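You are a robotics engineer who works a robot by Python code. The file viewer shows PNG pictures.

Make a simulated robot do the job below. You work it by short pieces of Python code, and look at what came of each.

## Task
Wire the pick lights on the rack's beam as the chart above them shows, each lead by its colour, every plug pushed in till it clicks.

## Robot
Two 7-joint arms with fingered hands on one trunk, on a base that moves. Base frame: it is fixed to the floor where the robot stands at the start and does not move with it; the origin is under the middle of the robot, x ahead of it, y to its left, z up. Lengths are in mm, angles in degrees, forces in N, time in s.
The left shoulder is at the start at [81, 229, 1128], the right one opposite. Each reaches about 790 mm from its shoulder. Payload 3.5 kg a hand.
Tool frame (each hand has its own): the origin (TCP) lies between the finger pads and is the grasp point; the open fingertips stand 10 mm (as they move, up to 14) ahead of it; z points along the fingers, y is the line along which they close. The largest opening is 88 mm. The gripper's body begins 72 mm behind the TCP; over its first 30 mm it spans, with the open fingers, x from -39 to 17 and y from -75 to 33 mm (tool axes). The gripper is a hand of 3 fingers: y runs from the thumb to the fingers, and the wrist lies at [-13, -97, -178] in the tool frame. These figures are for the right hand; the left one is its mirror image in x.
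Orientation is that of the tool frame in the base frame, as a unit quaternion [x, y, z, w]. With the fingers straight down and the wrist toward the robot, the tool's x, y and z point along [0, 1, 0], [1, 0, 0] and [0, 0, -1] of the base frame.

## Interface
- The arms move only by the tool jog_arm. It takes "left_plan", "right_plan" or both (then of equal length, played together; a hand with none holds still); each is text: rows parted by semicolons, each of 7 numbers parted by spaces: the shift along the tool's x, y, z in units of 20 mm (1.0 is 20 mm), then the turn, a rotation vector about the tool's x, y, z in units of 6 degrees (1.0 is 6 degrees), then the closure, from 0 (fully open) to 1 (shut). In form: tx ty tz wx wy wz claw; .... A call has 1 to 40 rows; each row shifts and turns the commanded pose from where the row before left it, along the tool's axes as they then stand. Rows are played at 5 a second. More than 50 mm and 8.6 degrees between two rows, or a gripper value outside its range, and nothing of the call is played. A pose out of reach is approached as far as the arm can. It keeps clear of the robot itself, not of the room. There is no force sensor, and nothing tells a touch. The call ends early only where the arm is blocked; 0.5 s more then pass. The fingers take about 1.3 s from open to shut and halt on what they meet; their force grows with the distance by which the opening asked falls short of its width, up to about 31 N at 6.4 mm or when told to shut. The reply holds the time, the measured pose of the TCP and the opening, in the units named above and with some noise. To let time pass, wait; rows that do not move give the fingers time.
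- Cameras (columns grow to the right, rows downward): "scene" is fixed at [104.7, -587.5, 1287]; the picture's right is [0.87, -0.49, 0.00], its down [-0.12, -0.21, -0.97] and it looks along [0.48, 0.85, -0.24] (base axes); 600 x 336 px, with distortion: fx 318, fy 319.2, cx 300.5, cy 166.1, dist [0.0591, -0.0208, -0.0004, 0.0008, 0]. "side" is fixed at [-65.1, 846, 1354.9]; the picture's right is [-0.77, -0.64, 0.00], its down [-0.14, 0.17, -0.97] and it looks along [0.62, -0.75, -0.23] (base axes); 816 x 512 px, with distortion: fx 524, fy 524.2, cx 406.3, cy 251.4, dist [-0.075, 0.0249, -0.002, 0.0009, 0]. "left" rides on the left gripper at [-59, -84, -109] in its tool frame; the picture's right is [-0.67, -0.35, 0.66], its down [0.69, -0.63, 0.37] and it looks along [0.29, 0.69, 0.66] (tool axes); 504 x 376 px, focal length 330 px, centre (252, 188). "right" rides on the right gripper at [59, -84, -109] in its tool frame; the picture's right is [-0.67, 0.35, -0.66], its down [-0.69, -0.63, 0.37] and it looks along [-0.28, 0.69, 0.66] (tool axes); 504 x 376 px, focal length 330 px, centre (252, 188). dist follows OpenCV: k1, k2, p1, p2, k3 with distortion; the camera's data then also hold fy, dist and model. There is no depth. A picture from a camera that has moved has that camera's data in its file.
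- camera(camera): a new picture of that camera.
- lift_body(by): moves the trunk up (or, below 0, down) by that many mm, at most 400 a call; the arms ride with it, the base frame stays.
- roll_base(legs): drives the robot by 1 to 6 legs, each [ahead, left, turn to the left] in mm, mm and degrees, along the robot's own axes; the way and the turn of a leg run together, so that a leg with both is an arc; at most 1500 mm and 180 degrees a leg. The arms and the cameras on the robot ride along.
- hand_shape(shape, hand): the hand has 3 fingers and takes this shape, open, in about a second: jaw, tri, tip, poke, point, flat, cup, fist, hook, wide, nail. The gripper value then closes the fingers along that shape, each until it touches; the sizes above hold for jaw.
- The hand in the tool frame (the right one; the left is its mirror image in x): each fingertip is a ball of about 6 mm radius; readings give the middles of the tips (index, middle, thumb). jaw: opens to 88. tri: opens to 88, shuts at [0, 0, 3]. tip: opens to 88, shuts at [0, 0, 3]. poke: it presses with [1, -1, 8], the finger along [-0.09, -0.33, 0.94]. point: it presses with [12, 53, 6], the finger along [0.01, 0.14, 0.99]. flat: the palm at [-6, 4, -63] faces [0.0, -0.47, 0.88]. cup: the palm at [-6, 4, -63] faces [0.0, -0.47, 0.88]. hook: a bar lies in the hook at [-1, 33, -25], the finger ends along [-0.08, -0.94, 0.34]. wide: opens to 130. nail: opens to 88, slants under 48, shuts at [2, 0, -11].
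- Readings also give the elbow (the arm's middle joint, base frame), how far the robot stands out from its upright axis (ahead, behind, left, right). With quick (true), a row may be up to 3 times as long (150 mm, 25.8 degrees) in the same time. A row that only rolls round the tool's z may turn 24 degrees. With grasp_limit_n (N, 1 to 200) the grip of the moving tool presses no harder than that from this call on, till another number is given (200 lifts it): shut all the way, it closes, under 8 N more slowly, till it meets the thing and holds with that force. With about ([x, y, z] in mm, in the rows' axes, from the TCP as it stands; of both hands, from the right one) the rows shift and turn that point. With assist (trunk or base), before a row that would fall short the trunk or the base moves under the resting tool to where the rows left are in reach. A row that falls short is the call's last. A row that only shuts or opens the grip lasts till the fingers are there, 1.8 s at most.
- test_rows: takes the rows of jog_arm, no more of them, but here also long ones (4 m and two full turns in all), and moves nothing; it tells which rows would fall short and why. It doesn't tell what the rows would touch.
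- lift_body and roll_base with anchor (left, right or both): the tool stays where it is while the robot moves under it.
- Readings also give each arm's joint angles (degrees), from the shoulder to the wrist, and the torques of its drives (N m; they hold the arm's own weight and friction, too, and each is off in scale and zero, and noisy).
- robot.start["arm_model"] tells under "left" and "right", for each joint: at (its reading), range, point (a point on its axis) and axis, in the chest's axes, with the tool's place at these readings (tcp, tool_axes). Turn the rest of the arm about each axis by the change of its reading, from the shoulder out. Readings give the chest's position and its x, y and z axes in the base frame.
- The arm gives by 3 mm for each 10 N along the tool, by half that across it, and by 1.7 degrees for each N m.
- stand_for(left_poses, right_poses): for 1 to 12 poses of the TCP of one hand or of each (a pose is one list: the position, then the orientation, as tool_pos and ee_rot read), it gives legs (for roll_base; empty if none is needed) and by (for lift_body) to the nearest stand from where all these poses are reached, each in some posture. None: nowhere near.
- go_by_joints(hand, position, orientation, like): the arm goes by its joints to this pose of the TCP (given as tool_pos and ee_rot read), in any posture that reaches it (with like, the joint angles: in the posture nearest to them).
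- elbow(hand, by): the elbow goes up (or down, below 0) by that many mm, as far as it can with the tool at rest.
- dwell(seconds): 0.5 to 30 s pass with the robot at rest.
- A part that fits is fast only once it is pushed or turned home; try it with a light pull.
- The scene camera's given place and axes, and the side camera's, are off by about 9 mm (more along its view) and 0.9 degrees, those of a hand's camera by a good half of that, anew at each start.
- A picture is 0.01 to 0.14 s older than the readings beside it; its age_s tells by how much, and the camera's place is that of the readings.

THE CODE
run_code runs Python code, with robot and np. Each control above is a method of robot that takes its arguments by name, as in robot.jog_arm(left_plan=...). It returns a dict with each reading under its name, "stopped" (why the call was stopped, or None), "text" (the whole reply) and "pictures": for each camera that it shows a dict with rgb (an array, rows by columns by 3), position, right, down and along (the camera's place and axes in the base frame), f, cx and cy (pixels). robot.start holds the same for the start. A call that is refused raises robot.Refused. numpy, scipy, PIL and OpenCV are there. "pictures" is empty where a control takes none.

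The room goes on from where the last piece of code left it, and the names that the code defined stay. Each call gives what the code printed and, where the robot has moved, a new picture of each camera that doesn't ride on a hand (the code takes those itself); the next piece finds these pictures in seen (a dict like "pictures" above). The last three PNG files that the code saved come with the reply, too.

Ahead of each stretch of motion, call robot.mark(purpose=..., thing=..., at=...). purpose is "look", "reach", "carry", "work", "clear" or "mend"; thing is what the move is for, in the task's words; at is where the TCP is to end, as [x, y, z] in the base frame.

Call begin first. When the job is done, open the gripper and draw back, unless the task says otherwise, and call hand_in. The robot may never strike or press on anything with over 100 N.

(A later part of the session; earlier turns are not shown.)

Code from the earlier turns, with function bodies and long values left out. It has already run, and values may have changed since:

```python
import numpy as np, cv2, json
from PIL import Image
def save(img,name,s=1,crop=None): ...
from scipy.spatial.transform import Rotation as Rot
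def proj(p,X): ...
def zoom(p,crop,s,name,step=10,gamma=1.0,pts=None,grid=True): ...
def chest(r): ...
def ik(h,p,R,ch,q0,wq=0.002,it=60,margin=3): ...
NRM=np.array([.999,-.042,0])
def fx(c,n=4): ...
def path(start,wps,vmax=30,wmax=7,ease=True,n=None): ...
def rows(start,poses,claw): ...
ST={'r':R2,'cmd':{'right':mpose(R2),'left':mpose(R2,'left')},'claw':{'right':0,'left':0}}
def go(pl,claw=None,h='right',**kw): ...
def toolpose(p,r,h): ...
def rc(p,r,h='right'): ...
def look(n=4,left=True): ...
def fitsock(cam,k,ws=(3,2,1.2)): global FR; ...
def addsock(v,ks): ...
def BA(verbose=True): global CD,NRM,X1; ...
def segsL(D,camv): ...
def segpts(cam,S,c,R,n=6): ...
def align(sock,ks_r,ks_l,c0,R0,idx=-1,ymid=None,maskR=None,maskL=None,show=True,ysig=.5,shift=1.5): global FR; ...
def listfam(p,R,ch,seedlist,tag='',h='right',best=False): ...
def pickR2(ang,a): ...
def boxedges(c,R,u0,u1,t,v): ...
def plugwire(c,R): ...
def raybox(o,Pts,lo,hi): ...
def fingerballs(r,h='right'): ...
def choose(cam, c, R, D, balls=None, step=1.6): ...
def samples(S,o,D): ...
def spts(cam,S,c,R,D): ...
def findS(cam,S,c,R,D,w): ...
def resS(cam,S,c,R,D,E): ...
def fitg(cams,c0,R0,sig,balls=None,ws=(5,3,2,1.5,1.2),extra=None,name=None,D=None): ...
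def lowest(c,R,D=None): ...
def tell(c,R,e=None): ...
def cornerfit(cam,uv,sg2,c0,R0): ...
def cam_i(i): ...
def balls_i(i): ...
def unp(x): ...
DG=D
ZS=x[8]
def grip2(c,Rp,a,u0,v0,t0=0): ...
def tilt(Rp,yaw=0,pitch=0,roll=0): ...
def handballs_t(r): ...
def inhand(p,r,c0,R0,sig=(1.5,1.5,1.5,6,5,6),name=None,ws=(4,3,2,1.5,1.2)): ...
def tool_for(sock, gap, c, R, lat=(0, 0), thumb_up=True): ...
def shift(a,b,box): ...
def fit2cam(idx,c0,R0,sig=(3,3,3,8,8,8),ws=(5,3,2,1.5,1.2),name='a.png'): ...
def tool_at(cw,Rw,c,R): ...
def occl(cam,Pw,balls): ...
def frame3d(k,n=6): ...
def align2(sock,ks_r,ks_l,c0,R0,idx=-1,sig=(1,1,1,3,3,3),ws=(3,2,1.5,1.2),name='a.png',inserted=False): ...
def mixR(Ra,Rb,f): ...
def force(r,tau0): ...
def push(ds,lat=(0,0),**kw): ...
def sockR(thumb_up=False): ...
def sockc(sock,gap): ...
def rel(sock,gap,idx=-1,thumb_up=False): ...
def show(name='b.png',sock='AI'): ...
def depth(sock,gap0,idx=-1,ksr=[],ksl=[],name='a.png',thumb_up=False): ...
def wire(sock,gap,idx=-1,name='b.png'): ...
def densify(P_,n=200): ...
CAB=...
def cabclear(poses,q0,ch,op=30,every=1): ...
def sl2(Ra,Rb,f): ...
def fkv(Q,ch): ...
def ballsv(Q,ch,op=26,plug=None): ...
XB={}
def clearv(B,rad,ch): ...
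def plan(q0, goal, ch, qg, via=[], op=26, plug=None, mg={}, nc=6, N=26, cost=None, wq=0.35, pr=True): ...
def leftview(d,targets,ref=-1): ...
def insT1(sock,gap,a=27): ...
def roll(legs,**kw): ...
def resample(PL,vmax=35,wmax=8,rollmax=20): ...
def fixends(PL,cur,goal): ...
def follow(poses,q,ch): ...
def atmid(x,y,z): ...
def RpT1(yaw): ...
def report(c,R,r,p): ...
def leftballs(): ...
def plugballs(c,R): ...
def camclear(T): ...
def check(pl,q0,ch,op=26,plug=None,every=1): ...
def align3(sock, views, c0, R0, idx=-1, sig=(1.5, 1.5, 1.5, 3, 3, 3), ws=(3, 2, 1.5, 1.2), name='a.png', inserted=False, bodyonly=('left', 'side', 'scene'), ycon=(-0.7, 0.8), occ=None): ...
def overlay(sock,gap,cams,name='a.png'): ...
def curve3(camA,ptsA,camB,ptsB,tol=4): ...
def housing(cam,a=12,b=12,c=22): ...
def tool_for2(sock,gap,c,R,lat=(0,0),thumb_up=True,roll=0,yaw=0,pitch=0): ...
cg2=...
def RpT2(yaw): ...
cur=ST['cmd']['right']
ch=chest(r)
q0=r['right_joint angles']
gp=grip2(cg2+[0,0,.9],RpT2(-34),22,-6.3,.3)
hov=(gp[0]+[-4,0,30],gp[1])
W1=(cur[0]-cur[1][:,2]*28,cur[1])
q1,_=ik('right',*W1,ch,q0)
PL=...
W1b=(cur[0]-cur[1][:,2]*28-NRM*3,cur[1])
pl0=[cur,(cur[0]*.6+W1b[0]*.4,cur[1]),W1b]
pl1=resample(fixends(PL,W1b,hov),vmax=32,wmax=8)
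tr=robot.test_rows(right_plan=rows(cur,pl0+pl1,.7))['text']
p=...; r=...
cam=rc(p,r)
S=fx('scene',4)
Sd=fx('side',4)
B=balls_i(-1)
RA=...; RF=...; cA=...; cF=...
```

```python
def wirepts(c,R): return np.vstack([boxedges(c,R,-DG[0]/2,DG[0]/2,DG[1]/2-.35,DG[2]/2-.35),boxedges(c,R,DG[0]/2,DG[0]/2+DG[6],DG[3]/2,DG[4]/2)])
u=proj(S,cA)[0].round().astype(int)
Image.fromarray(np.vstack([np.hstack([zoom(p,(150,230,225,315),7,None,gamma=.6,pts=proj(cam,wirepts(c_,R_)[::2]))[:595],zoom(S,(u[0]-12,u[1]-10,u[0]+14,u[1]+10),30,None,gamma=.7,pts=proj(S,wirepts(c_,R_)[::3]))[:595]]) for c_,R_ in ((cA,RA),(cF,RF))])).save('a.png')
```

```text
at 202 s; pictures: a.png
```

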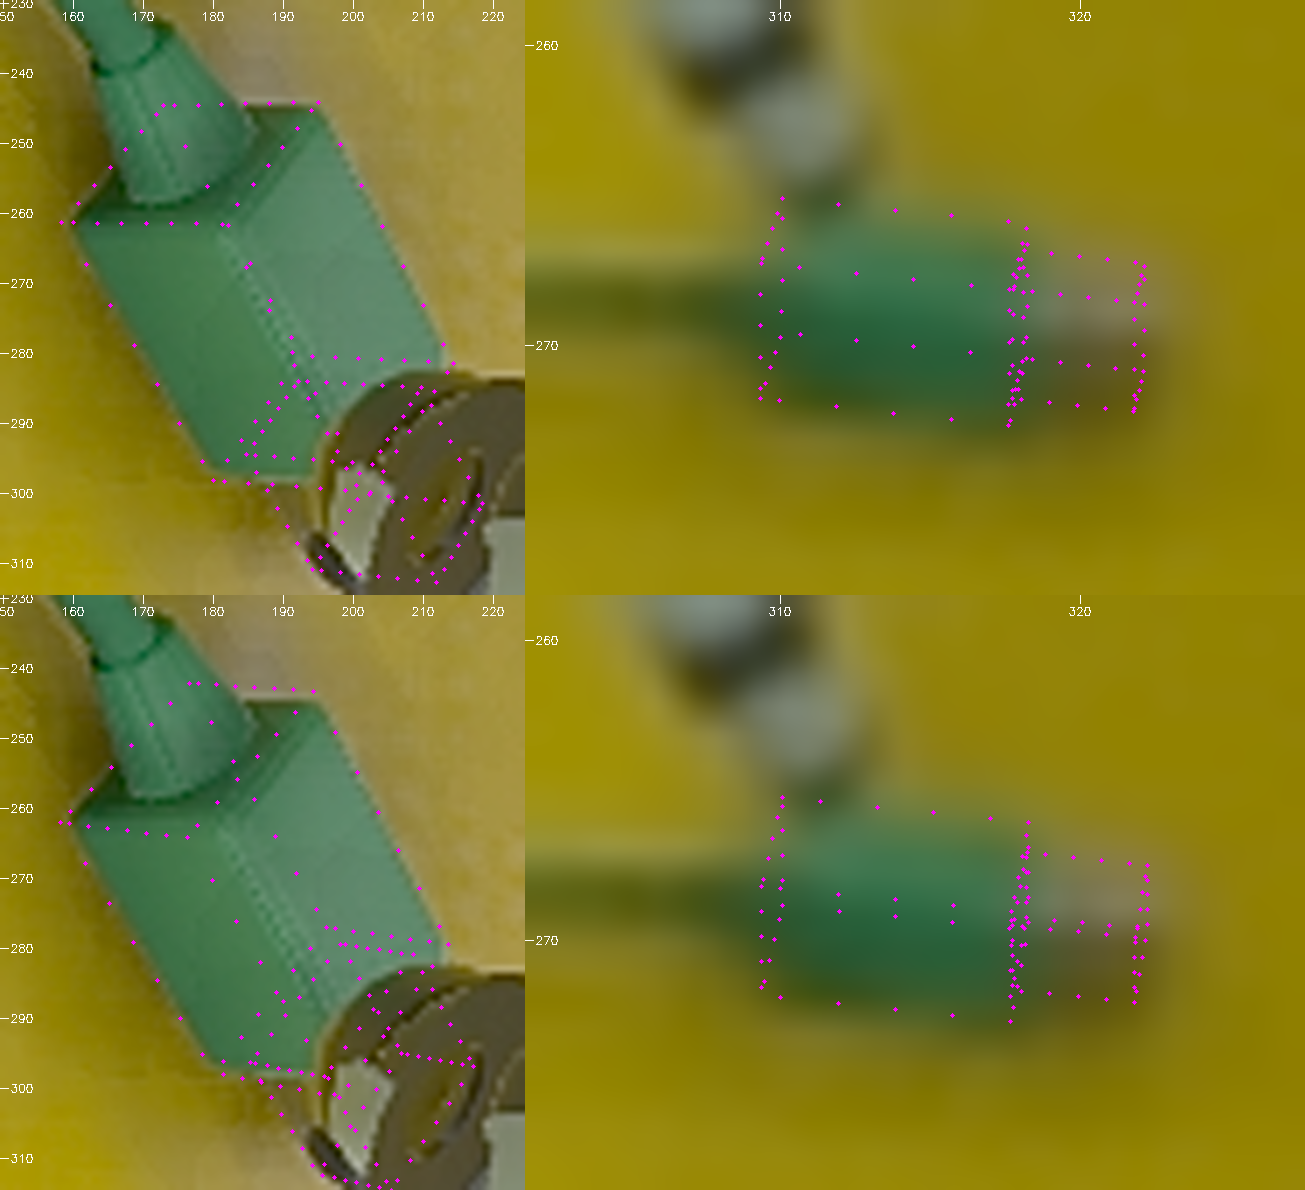

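```python
cur=ST['cmd']['right'];tp=toolpose(p,r,'right');off=tp[0]-cur[0];dR=tp[1]@cur[1].T;print(off,np.degrees(Rot.from_matrix(dR).as_rotvec()))
cg2,Rg2=cA,RA;Rp=RpT2(-39)
gp=grip2(cg2,Rp,20,-5.8,.3,0);tg=(gp[0]-off*[.8,.8,1],dR.T@gp[1])
pl=path(cur,[(tg[0]+[0,0,13],tg[1]),tg],vmax=11)
tr=robot.test_rows(right_plan=rows(cur,pl,.7))['text'];print(tr)
if 'every row' in tr:
    r=go(pl,.7)
    p,_=look(3,False);cam=rc(p,r)
    c_,R_,e=fitg([cam],cg2,Rg2,np.array([2,2,1,3,2,2]),balls=balls_i(-1),ws=(3,2,1.5,1.2),name='a.png',extra=lambda c,R:[(lowest(c,R)-ZS)/.8]);tell(c_,R_,e);report(c_,R_,r,p);report(cg2,Rg2,r,p)
    print(r['right_fingertips'])
```

```text
[0.46 1.96 0.02] [0.02 0.28 0.4 ]
every row is in reach
right fingertips at the last pose, as now bent (base frame): [[580.0, 180.0, 760.0], [590.0, 172.0, 765.0], [559.0, 147.0, 763.0]]
t 203.4 stopped None pos [571.6, 163.8, 765.2] open 27.1 elb [275.2, -97.2, 929.2] 
  q [107.0, 6.0, -58.3, 40.5, -149.1, 67.1, 163.7] tau [16.46, 3.42, 3.45, 2.09, -0.09, -0.29, 0.03] chest [-62.5, 28.4, 969.0] [-67.0, 388.0] {"right joints allow a turn about the tool's z of": [0.0, -10.0]}
  meas-cmd [1.44 1.96 0.85] [ 0.25 -0.08  0.43]
  c [575.16 159.25 761.22] yaw -42.7 pitch -0.7 roll 0.9 low 753.3 0.23581857959348992
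  tips [[-11.2, -19.8, -0.5], [2.4, -20.5, 5.2], [-4.3, 18.8, 2.1]]
  tips [[-10.3, -19.8, -0.4], [3.5, -20.2, 5.0], [-4.4, 19.0, 2.2]]
[[5.2, 19.0, 3.3], [-9.6, 19.0, 2.9], [-0.1, -19.9, 1.7]]
at 203 s; pictures: scene, side, a.png
```

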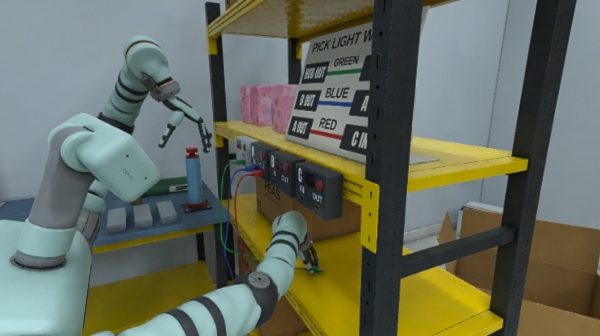

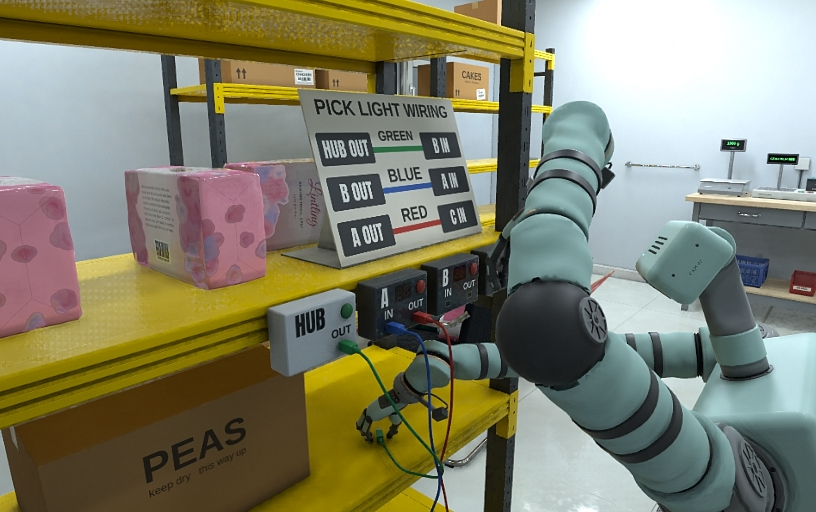

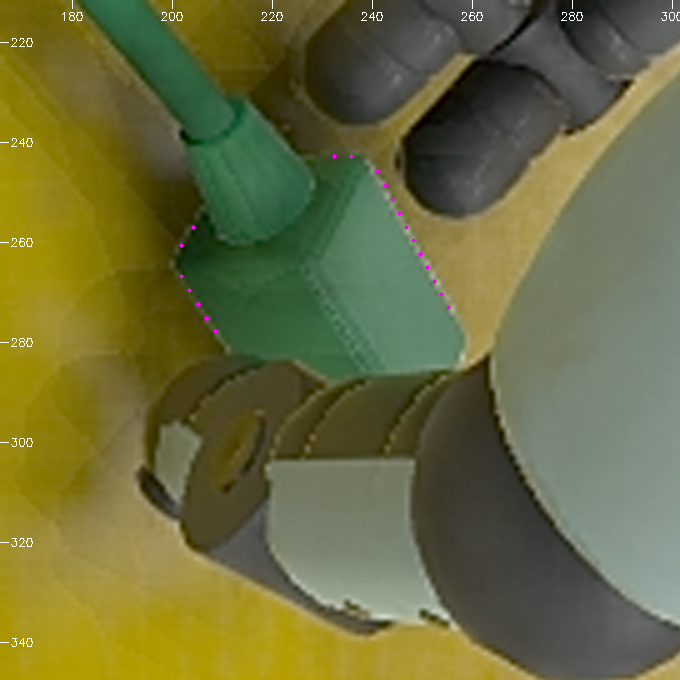

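```python
cur=ST['cmd']['right'];tp=toolpose(p,r,'right')
d=Rp[:,0]*.7+np.array([0,0,-1.4]);t1=(cur[0]+d,cur[1])
c0=tp[1].T@(cg2-tp[0]-d);c0[1]=-.8;R0=tp[1].T@RpT2(-39.5)
r=go([t1,t1],[.7,1],grasp_limit_n=15)
p,_=look(1,False);print(r['right_fingertips']);ch1,Rh1=inhand(p,r,c0,R0,name='a.png');print(c0)
```

```text
t 204.9 stopped None pos [571.8, 164.1, 764.3] open 9.4 elb [276.5, -96.8, 928.3] 
  q [106.8, 6.1, -58.2, 40.5, -149.2, 66.8, 163.8] tau [13.95, 2.93, 2.58, 1.52, 0.19, 0.3, -0.02] chest [-62.9, 28.4, 969.0] [-67.0, 388.0] {"right joints allow a turn about the tool's z of": [0.0, -10.0]}
  meas-cmd [1.09 2.7  1.35] [ 0.43 -0.27  0.47]
[[5.0, 8.4, 3.6], [-8.9, 8.6, 2.6], [-0.3, -13.7, 1.8]]
  in hand c [-4.84 -2.2   6.52] lean 19.5 yaw 0.2 roll 0.9 tips [[-10.2, -10.7, -0.4], [2.6, -10.7, 5.2], [-5.9, 11.5, 2.7]] 0.3
[-3.85 -0.8   4.29]
at 205 s; pictures: scene, side, a.png
```

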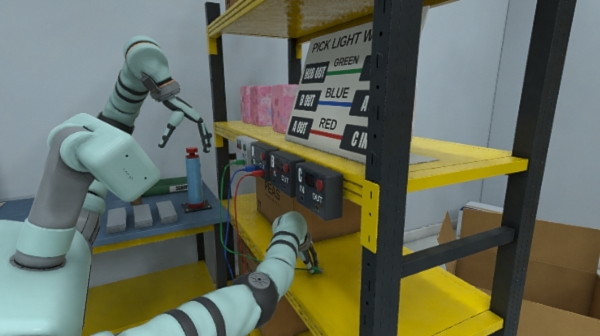

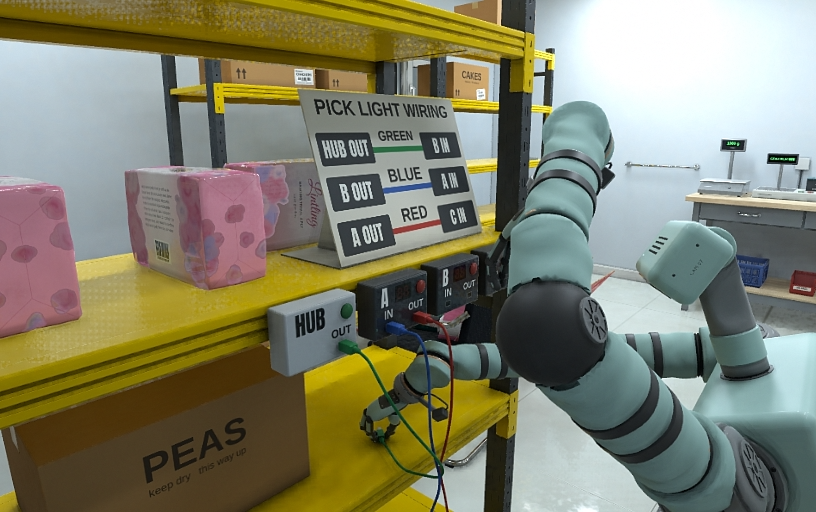

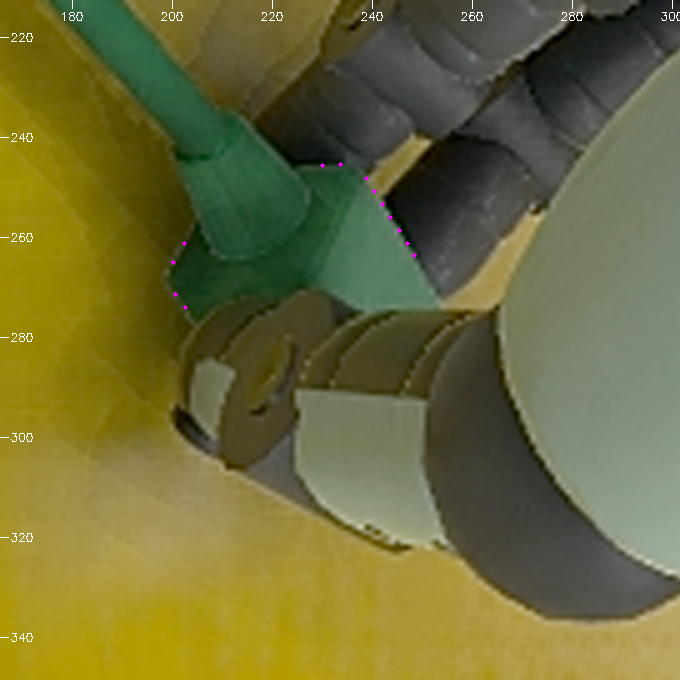

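```python
cur=ST['cmd']['right']
robot.mark(purpose='carry',thing='green plug to B IN',at=tool_for('BI',20,ch1,Rh1,thumb_up=False)[0].round().tolist())
R1_=Rot.from_euler('z',8,degrees=True).as_matrix()@cur[1]
r=go(path(cur,[(cur[0]+[-2,0,13],cur[1]),(cur[0]+[-22,0,38],R1_)],vmax=15),1)
p,pL=look(1);ch2,Rh2=inhand(p,r,ch1,Rh1,name='a.png')
cur=ST['cmd']['right'];ch=chest(r);q0=r['right_joint angles'];XB['left']=leftballs();PB=plugballs(ch2,Rh2)
g_=CAB.pop('green');CAB['green']=g_[g_[:,0]<450]
goal=tool_for('BI',22,ch2,Rh2,thumb_up=False)
listfam(*goal,ch,[[58,-2,-19,126,-148,34,164],[61,23,-11,120,-111,21,157]],'pre');listfam(*tool_for('BI',-14,ch2,Rh2,thumb_up=False),ch,[[58,-2,-19,126,-148,34,164],[61,23,-11,120,-111,21,157]],'home')
Q,PL=plan(q0,goal,ch,[65,5,-25,110,-125,25,160],via=[[85,25,-40,100,-150,75,125]],op=10,plug=PB,mg={'units':38,'lower':35,'blue':30,'green':25,'red':28,'post':60},nc=7,N=28)
```

```text
t 206.4 stopped None pos [548.2, 162.3, 801.8] open 8.3 elb [289.1, -130.1, 937.6] 
  q [107.1, 12.8, -57.8, 53.9, -145.8, 72.6, 158.5] tau [15.83, 3.55, 4.38, 1.63, -0.04, -0.34, 0.09] chest [-62.6, 28.3, 969.0] [-67.0, 388.0] {"right joints allow a turn about the tool's z of": [10.0, -20.0]}
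  meas-cmd [-0.51  0.9   0.85] [0.22 0.   0.22]
  in hand c [-4.68 -2.43  6.16] lean 21.7 yaw -0.3 roll 2.1 tips [[-8.8, -10.8, -0.8], [3.4, -10.3, 5.3], [-5.6, 11.4, 2.0]] 0.19
pre 4 [  63.    2.  -14.  113. -123.   25.  148.] sc 47 units 89 elb [ 194. -162.  738.] ok elbow z (733, 747)
home 6 [  67.    7.  -15.  106. -106.   19.  138.] sc 60 units 62 elb [ 215. -178.  756.] ok elbow z (746, 780)
0 [546. 161. 805.] z [ 0.3  -0.17 -0.94] y [0.52 0.86 0.01] [ 107.   13.  -58.   54. -146.   73.  158.] elb [ 290. -130.  940.] [('units', 24), ('lower', 37)]
2 [536. 164. 809.] z [ 0.35 -0.03 -0.94] y [0.47 0.87 0.14] [ 100.   16.  -52.   66. -151.   69.  161.] elb [ 291. -160.  909.] [('units', 34), ('lower', 40)]
4 [523. 166. 819.] z [ 0.38  0.1  -0.92] y [0.42 0.87 0.27] [  94.   18.  -46.   74. -153.   66.  162.] elb [ 286. -180.  881.] [('units', 40), ('lower', 49)]
6 [510. 166. 834.] z [ 0.4   0.21 -0.89] y [0.38 0.85 0.37] [  88.   19.  -41.   81. -154.   64.  162.] elb [ 280. -194.  858.] [('units', 42), ('lower', 65)]
8 [495. 165. 853.] z [ 0.41  0.32 -0.85] y [0.34 0.81 0.47] [  84.   19.  -37.   87. -154.   62.  162.] elb [ 272. -203.  838.] [('units', 43), ('lower', 83)]
10 [479. 164. 873.] z [ 0.42  0.43 -0.8 ] y [0.3  0.77 0.57] [  80.   19.  -33.   93. -153.   60.  161.] elb [ 263. -209.  820.] [('units', 48), ('upper', 99)]
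12 [463. 162. 893.] z [ 0.43  0.53 -0.73] y [0.26 0.71 0.66] [  76.   18.  -29.   98. -152.   57.  161.] elb [ 252. -213.  803.] [('units', 56), ('red', 97)]
14 [447. 159. 913.] z [ 0.44  0.62 -0.65] y [0.21 0.63 0.74] [  73.   17.  -27.  103. -150.   53.  161.] elb [ 241. -215.  786.] [('units', 46), ('red', 88)]
16 [430. 156. 933.] z [ 0.44  0.7  -0.56] y [0.17 0.55 0.82] [  70.   16.  -24.  107. -147.   49.  161.] elb [ 230. -214.  771.] [('units', 40), ('red', 79)]
18 [413. 152. 954.] z [ 0.43  0.77 -0.47] y [0.13 0.46 0.88] [  67.   14.  -22.  110. -145.   45.  160.] elb [ 219. -212.  758.] [('units', 38), ('red', 72)]
20 [397. 148. 975.] z [ 0.43  0.83 -0.37] y [0.1  0.36 0.93] [  64.   12.  -21.  113. -142.   40.  160.] elb [ 209. -207.  748.] [('units', 40), ('red', 68)]
22 [384. 143. 998.] z [ 0.42  0.87 -0.26] y [0.06 0.25 0.96] [  63.   11.  -20.  115. -138.   35.  159.] elb [ 201. -201.  740.] [('units', 47), ('red', 68)]
24 [ 375.  137. 1023.] z [ 0.41  0.9  -0.14] y [0.03 0.14 0.99] [  62.    8.  -19.  116. -133.   30.  157.] elb [ 196. -192.  736.] [('units', 37), ('red', 70)]
26 [ 376.  131. 1051.] z [ 0.4   0.91 -0.02] y [0.01 0.02 1.  ] [  63.    6.  -17.  115. -127.   25.  155.] elb [ 197. -180.  738.] [('units', 26), ('upper', 71)]
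cost 684 len 330 turn 96 [  64.    5.  -16.  113. -124.   22.  153.] {'units': 21, 'lower': 37}
at 206 s; pictures: scene, side, a.png
```

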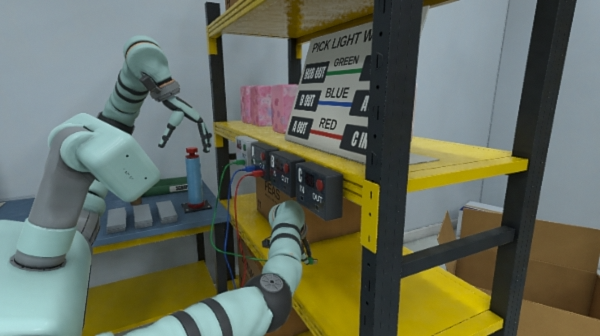

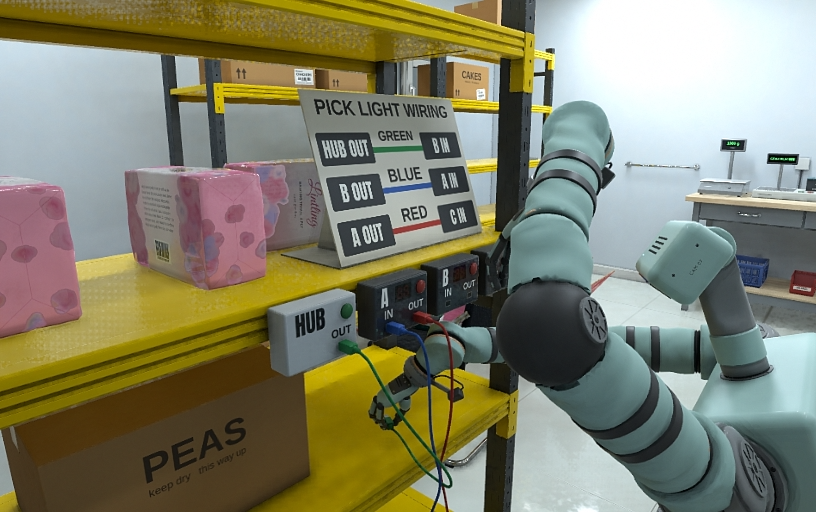

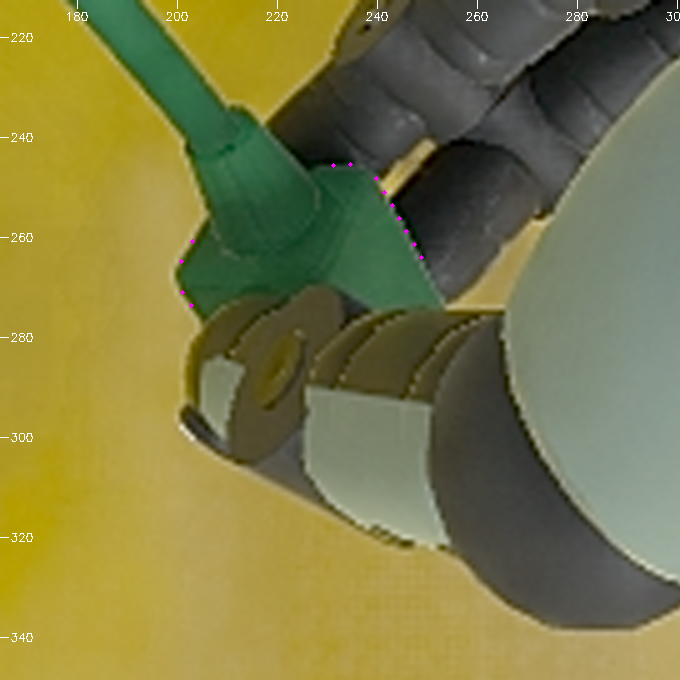

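```python
pl=resample(fixends(PL,cur,goal),vmax=28,wmax=7);print(len(pl))
ext=[tool_for('BI',g,ch2,Rh2,thumb_up=False) for g in (12,3,-6,-14,-22)]
tr=robot.test_rows(right_plan=rows(cur,pl+ext,1))['text'];print(tr)
if 'every row' in tr:
    r=go(pl,1)
    p,pL=look(1);Sd=fx('side',2)
    ch3,Rh3=inhand(p,r,ch2,Rh2)
    t,ch3,Rh3=align3('BI',{'right':(None,['BI','BO']),'left':(None,['BI']),'side':(Sd,[])},ch3,Rh3,ws=(3,2,1.5,1.2),ycon=(-2.3,.8),bodyonly=('side',))
    save(p['rgb'],'b.png',2)
```

```text
16
every row is in reach
right fingertips at the last pose, as now bent (base frame): [[423.0, 130.0, 1076.0], [435.0, 124.0, 1076.0], [426.0, 128.0, 1054.0]]
t 210.0 stopped None pos [380.1, 127.0, 1069.1] open 6.2 elb [197.1, -164.2, 741.9] 
  q [63.8, 3.1, -14.3, 113.7, -123.7, 24.7, 150.3] tau [10.88, -1.23, 1.41, 3.33, 0.07, -0.38, 0.05] chest [-62.8, 27.3, 968.2] [-67.0, 388.0] {"right joints allow a turn about the tool's z of": [10.0, 0.0]}
  meas-cmd [-0.16  0.02  1.44] [-0.21  0.07  0.33]
  in hand c [-3.39 -2.56  6.72] lean 19.4 yaw -0.7 roll 3.9 tips [[-9.7, -9.9, -0.1], [5.2, -9.4, 6.5], [-6.2, 10.4, 0.8]] 0.31
  in hand c [-3.15 -3.45  5.49] lean 17.0 yaw -2.1 roll 3.5
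  tip to socket: gap 22.95 left -2.00 up -1.42 | nose left -4.27 up -2.03 deg, roll 1.56 dx [ 0.93  0.3  -0.28] [ 0.04 -0.21  0.01] [-0.4  -0.02  0.    0.  ] rms 0.37
at 212 s; pictures: scene, side, a.png, b.png
```

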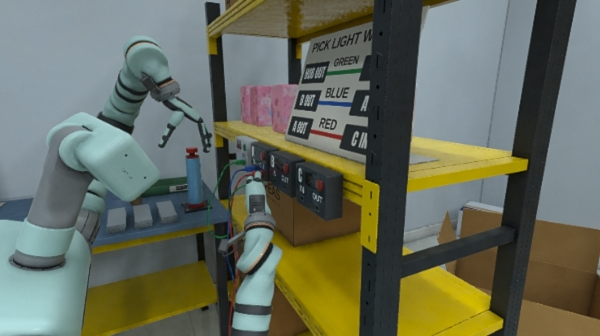

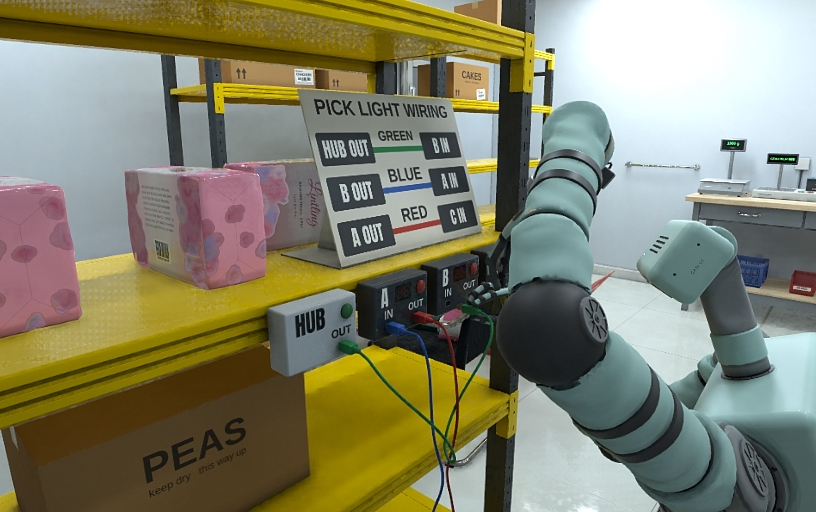

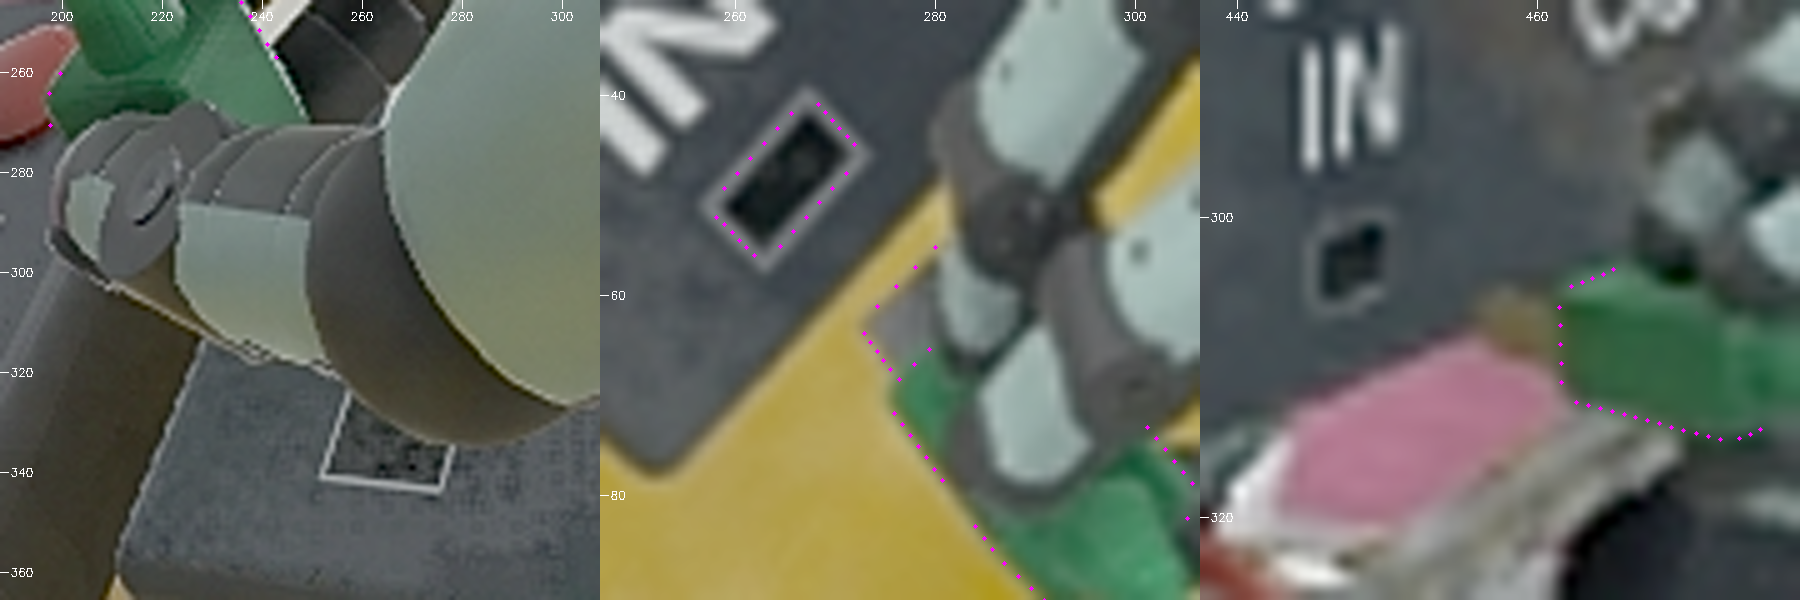

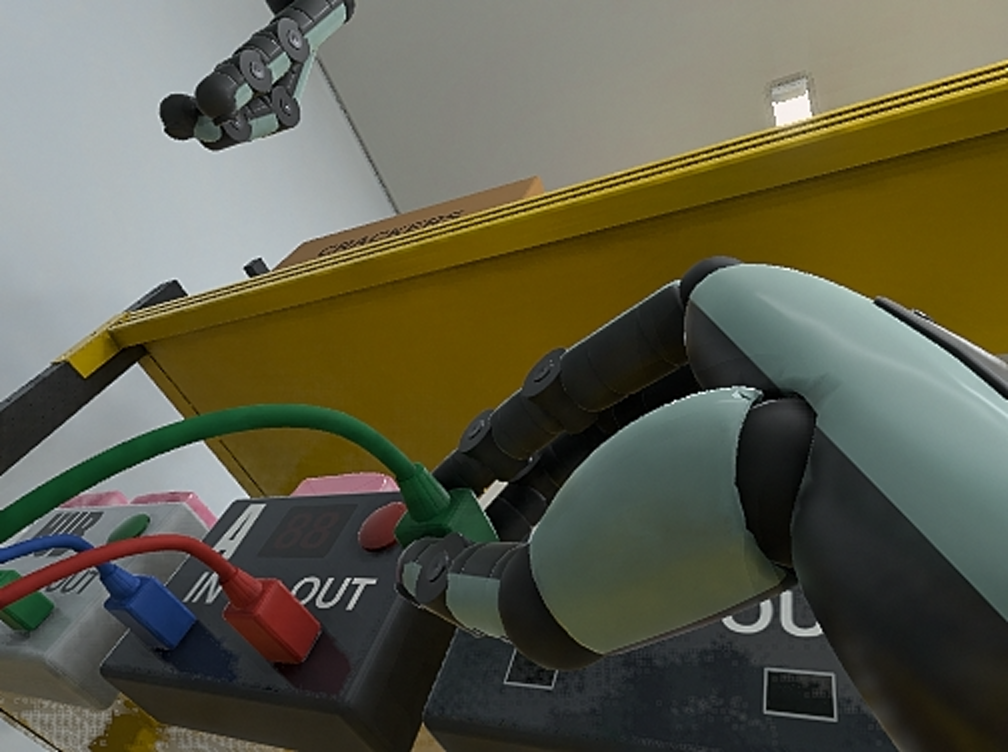

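```python
p,pL=look(2);Sd=fx('side',3)
t,ch3,Rh3=align3('BI',{'right':(None,['BO']),'left':(None,['BI']),'side':(Sd,['BI'])},ch3,Rh3,ws=(2,1.5,1.2),ycon=(-2.8,.8),bodyonly=('side',),name='b.png')
ST['cmd']['right']=t
Rm=mixR(Rh3,Rh2,.15)
T=tool_for2('BI',3.5,ch3,Rm,thumb_up=False)
robot.mark(purpose='work',thing='green plug into B IN',at=tool_for('BI',-12.3,ch3,Rm,thumb_up=False)[0].round().tolist())
r=go(path(t,[T],n=3),1)
p,pL=look(2);Sd=fx('side',2)
t,ch4,Rh4=align3('BI',{'right':(None,['BO']),'left':(None,['BI']),'side':(Sd,['BI'])},ch3,Rm,sig=(1,1,1,2.5,2.5,2.5),ws=(2.5,1.5,1.2),ycon=(-2.8,.8),bodyonly=('side',))
tau0=np.array(r['right_joint torques'])
```

```text
in hand c [-3.82 -3.59  5.53] lean 16.6 yaw -0.2 roll 3.1
  tip to socket: gap 22.13 left -2.42 up -0.63 | nose left -4.76 up -0.17 deg, roll 1.18 dx [ 1.15  0.28 -0.14] [-0.   -0.26  0.02] [-0.22  0.16  0.    0.  ] rms 0.44
t 214.0 stopped None pos [400.9, 125.1, 1067.9] open 7.3 elb [218.0, -197.9, 762.2] 
  q [67.7, 11.5, -18.2, 107.4, -94.4, 15.2, 135.6] tau [12.45, 0.62, 2.52, 3.28, 0.08, -0.26, 0.04] chest [-62.7, 27.2, 968.3] [-67.0, 388.0] {"right joints allow a turn about the tool's z of": [0.0, 0.0]}
  meas-cmd [ 0.84 -0.82 -0.87] [ 0.42  0.03 -0.08]
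  in hand c [-4.28 -2.99  6.14] lean 16.7 yaw 0.7 roll 2.7
  tip to socket: gap 3.31 left -0.12 up -0.30 | nose left -0.80 up 0.92 deg, roll -0.61 dx [-0.13 -0.03  0.47] [ 0.04 -0.21 -0.08] [-0.4   0.14  0.    0.  ] rms 0.36
at 214 s; pictures: scene, side, b.png, a.png
```

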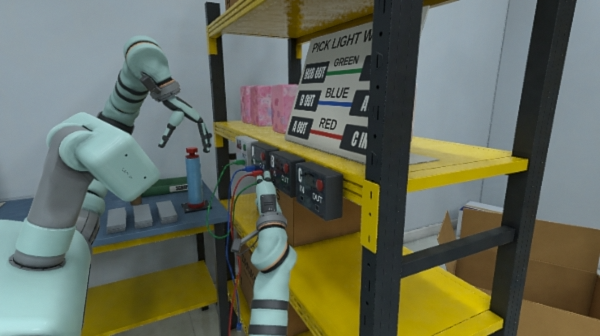

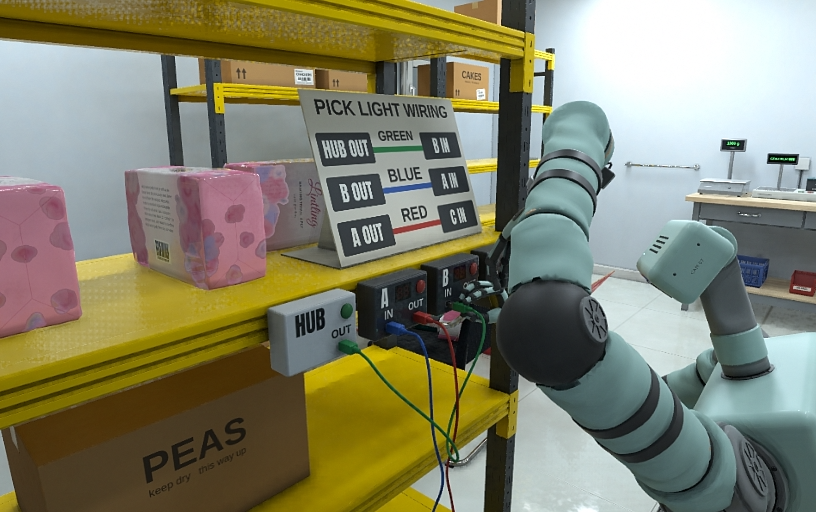

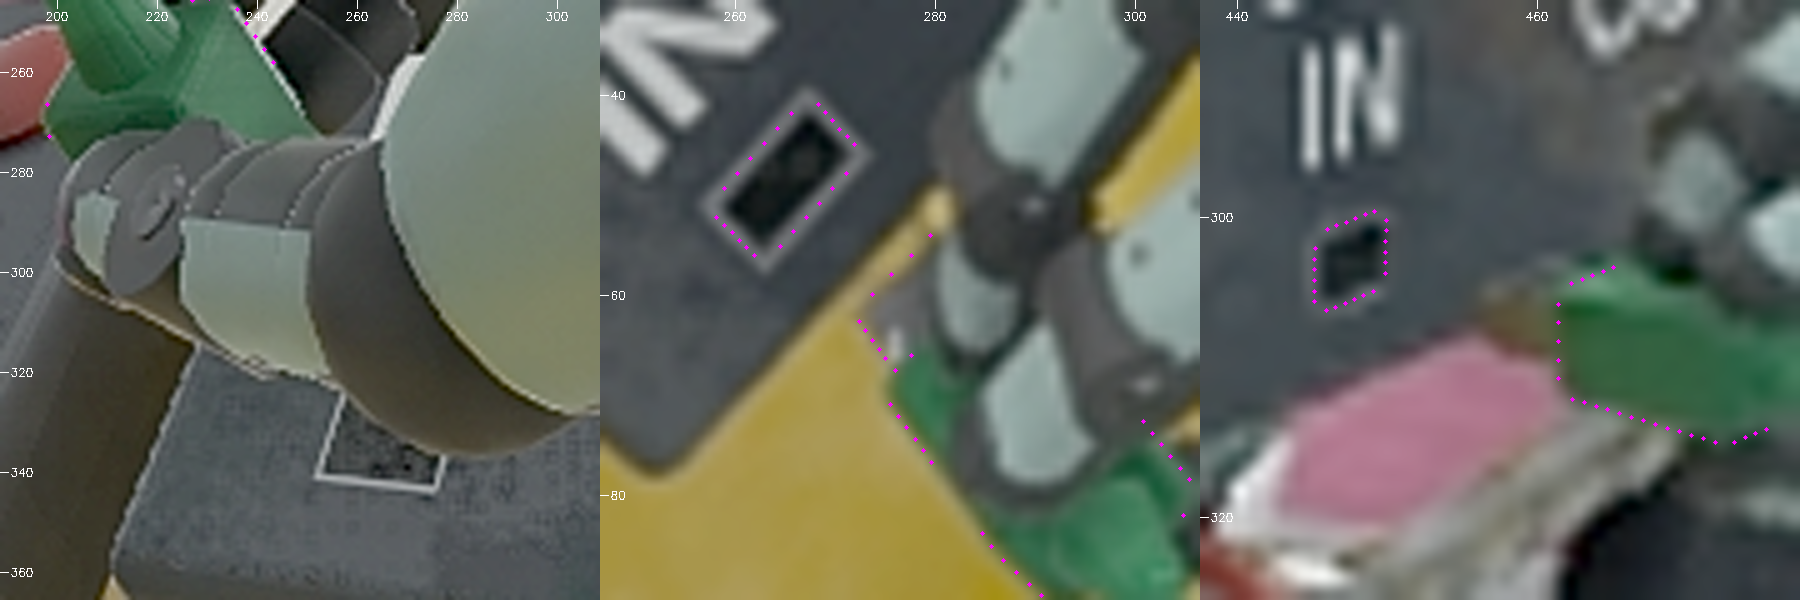

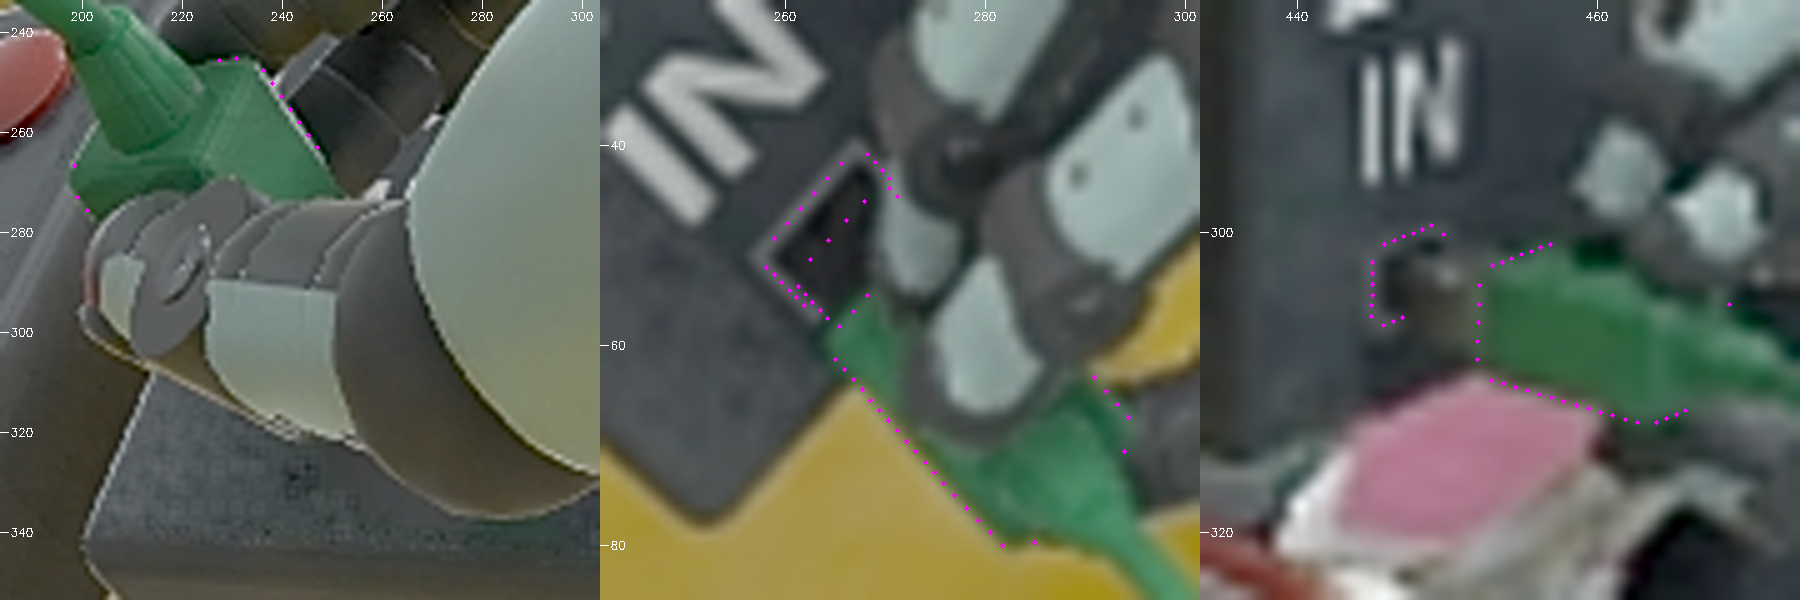

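```python
ST['cmd']['right']=t
pl=[tool_for2('BI',g,ch4,Rh4,thumb_up=False,yaw=-1.2,pitch=.3,lat=(l,.1)) for g,l in ((1.8,.1),(-1,.3),(-4,.6),(-7,1),(-9,1.2))]
r=go(pl,1)
print(force(r,tau0),r['right_fingertips'])
p,pL=look(1);Sd=fx('side',2);S=fx('scene',2)
t5,ch5,Rh5=align3('BI',{'right':(None,['BO']),'left':(None,['BI']),'side':(Sd,[])},ch4+[1.5,0,-.4],Rh4,sig=(1.5,1.5,1.5,3,3,3),ws=(3,2,1.5,1.2),ycon=(-2.8,1.5),inserted=True)
zoom(S,(245,150,305,220),12,'b.png',gamma=.7)
```

```text
t 215.5 stopped None pos [408.5, 126.6, 1070.0] open 7.3 elb [226.6, -197.5, 768.9] 
  q [69.2, 12.2, -18.0, 105.2, -93.7, 15.4, 135.5] tau [11.81, 1.07, 3.76, 0.99, -0.19, -0.78, -0.12] chest [-64.8, 26.8, 969.6] [-67.0, 388.0] {"right joints allow a turn about the tool's z of": [0.0, 0.0]}
  meas-cmd [-3.48 -0.19  1.8 ] [-0.26 -0.14 -0.02]
[5.57 1.57 0.73] [[5.6, 7.2, 3.9], [-8.2, 8.6, 3.0], [1.3, -14.1, 2.3]]
  in hand c [-2.86 -2.81  5.78] lean 16.2 yaw 1.2 roll 3.7
  tip to socket: gap -5.89 left 1.21 up 1.21 | nose left -1.79 up 0.83 deg, roll 1.21 dx [ 1.23  0.01 -0.45] [ 0.04 -0.13 -0.02] [-1.3   0.17  0.    0.  ] rms 0.59
at 215 s; pictures: scene, side, a.png, b.png
```

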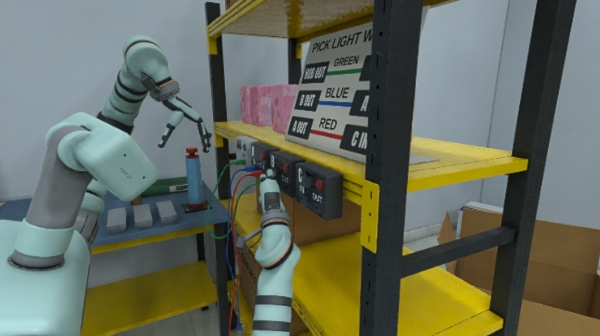

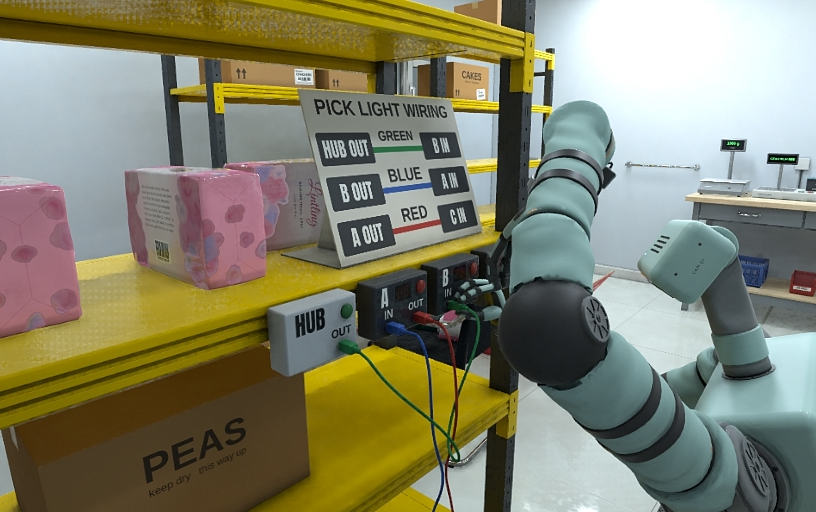

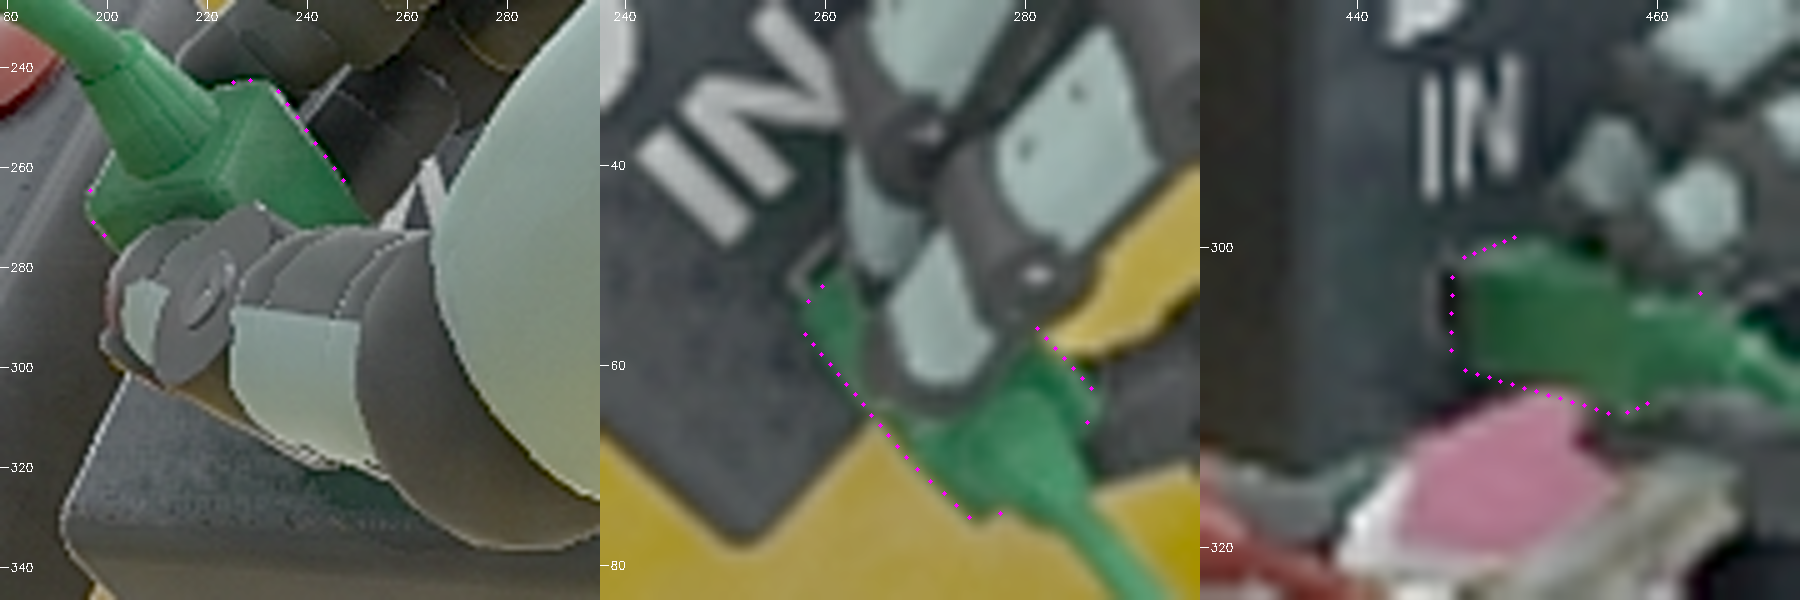

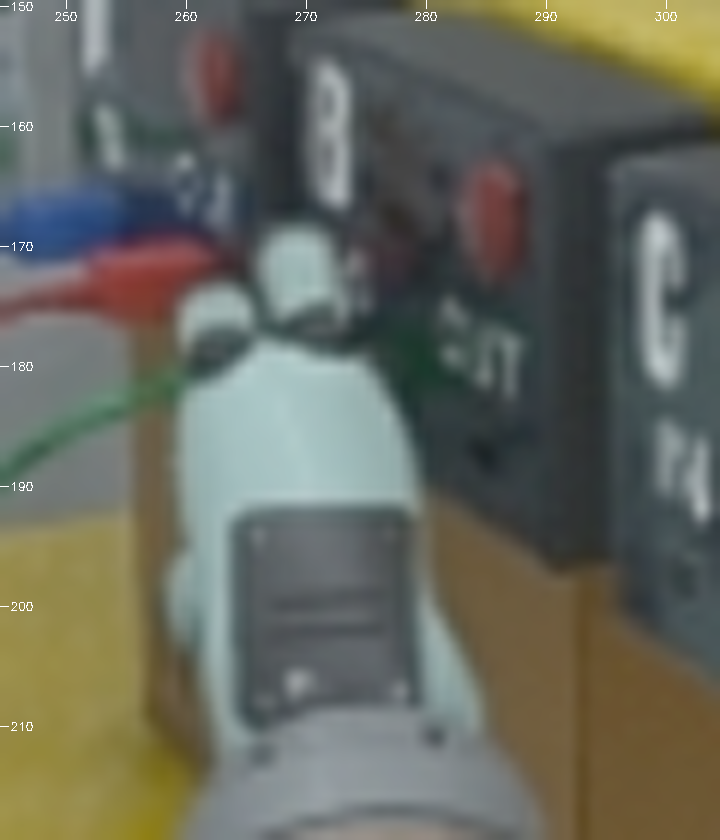

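```python
r=push([3,6,9,12,13],lat=(.8,-.8),grasp_limit_n=23)
print(force(r,tau0),r['right_fingertips'])
p,pL=look(1);Sd=fx('side',3)
overlay('BI',-12.3,[(Sd,15),(rc(pL,r,'left'),25),(rc(p,r),60)])
```

```text
t 216.9 stopped None pos [416.7, 125.2, 1071.6] open 5.8 elb [230.9, -198.3, 771.1] 
  q [70.2, 12.2, -17.5, 102.5, -85.0, 16.4, 126.9] tau [8.92, 3.86, 6.34, -4.72, -1.19, -2.55, -0.63] chest [-66.5, 28.0, 970.0] [-67.0, 388.0] {"right joints allow a turn about the tool's z of": [0.0, -240.0]}
  meas-cmd [-8.3  -1.85  4.2 ] [-0.2  -0.33  0.63]
[19.94  3.46 -0.14] [[7.3, 7.1, 3.5], [-8.3, 6.5, 3.1], [6.0, -12.2, 1.9]]
at 217 s; pictures: scene, side, a.png
```

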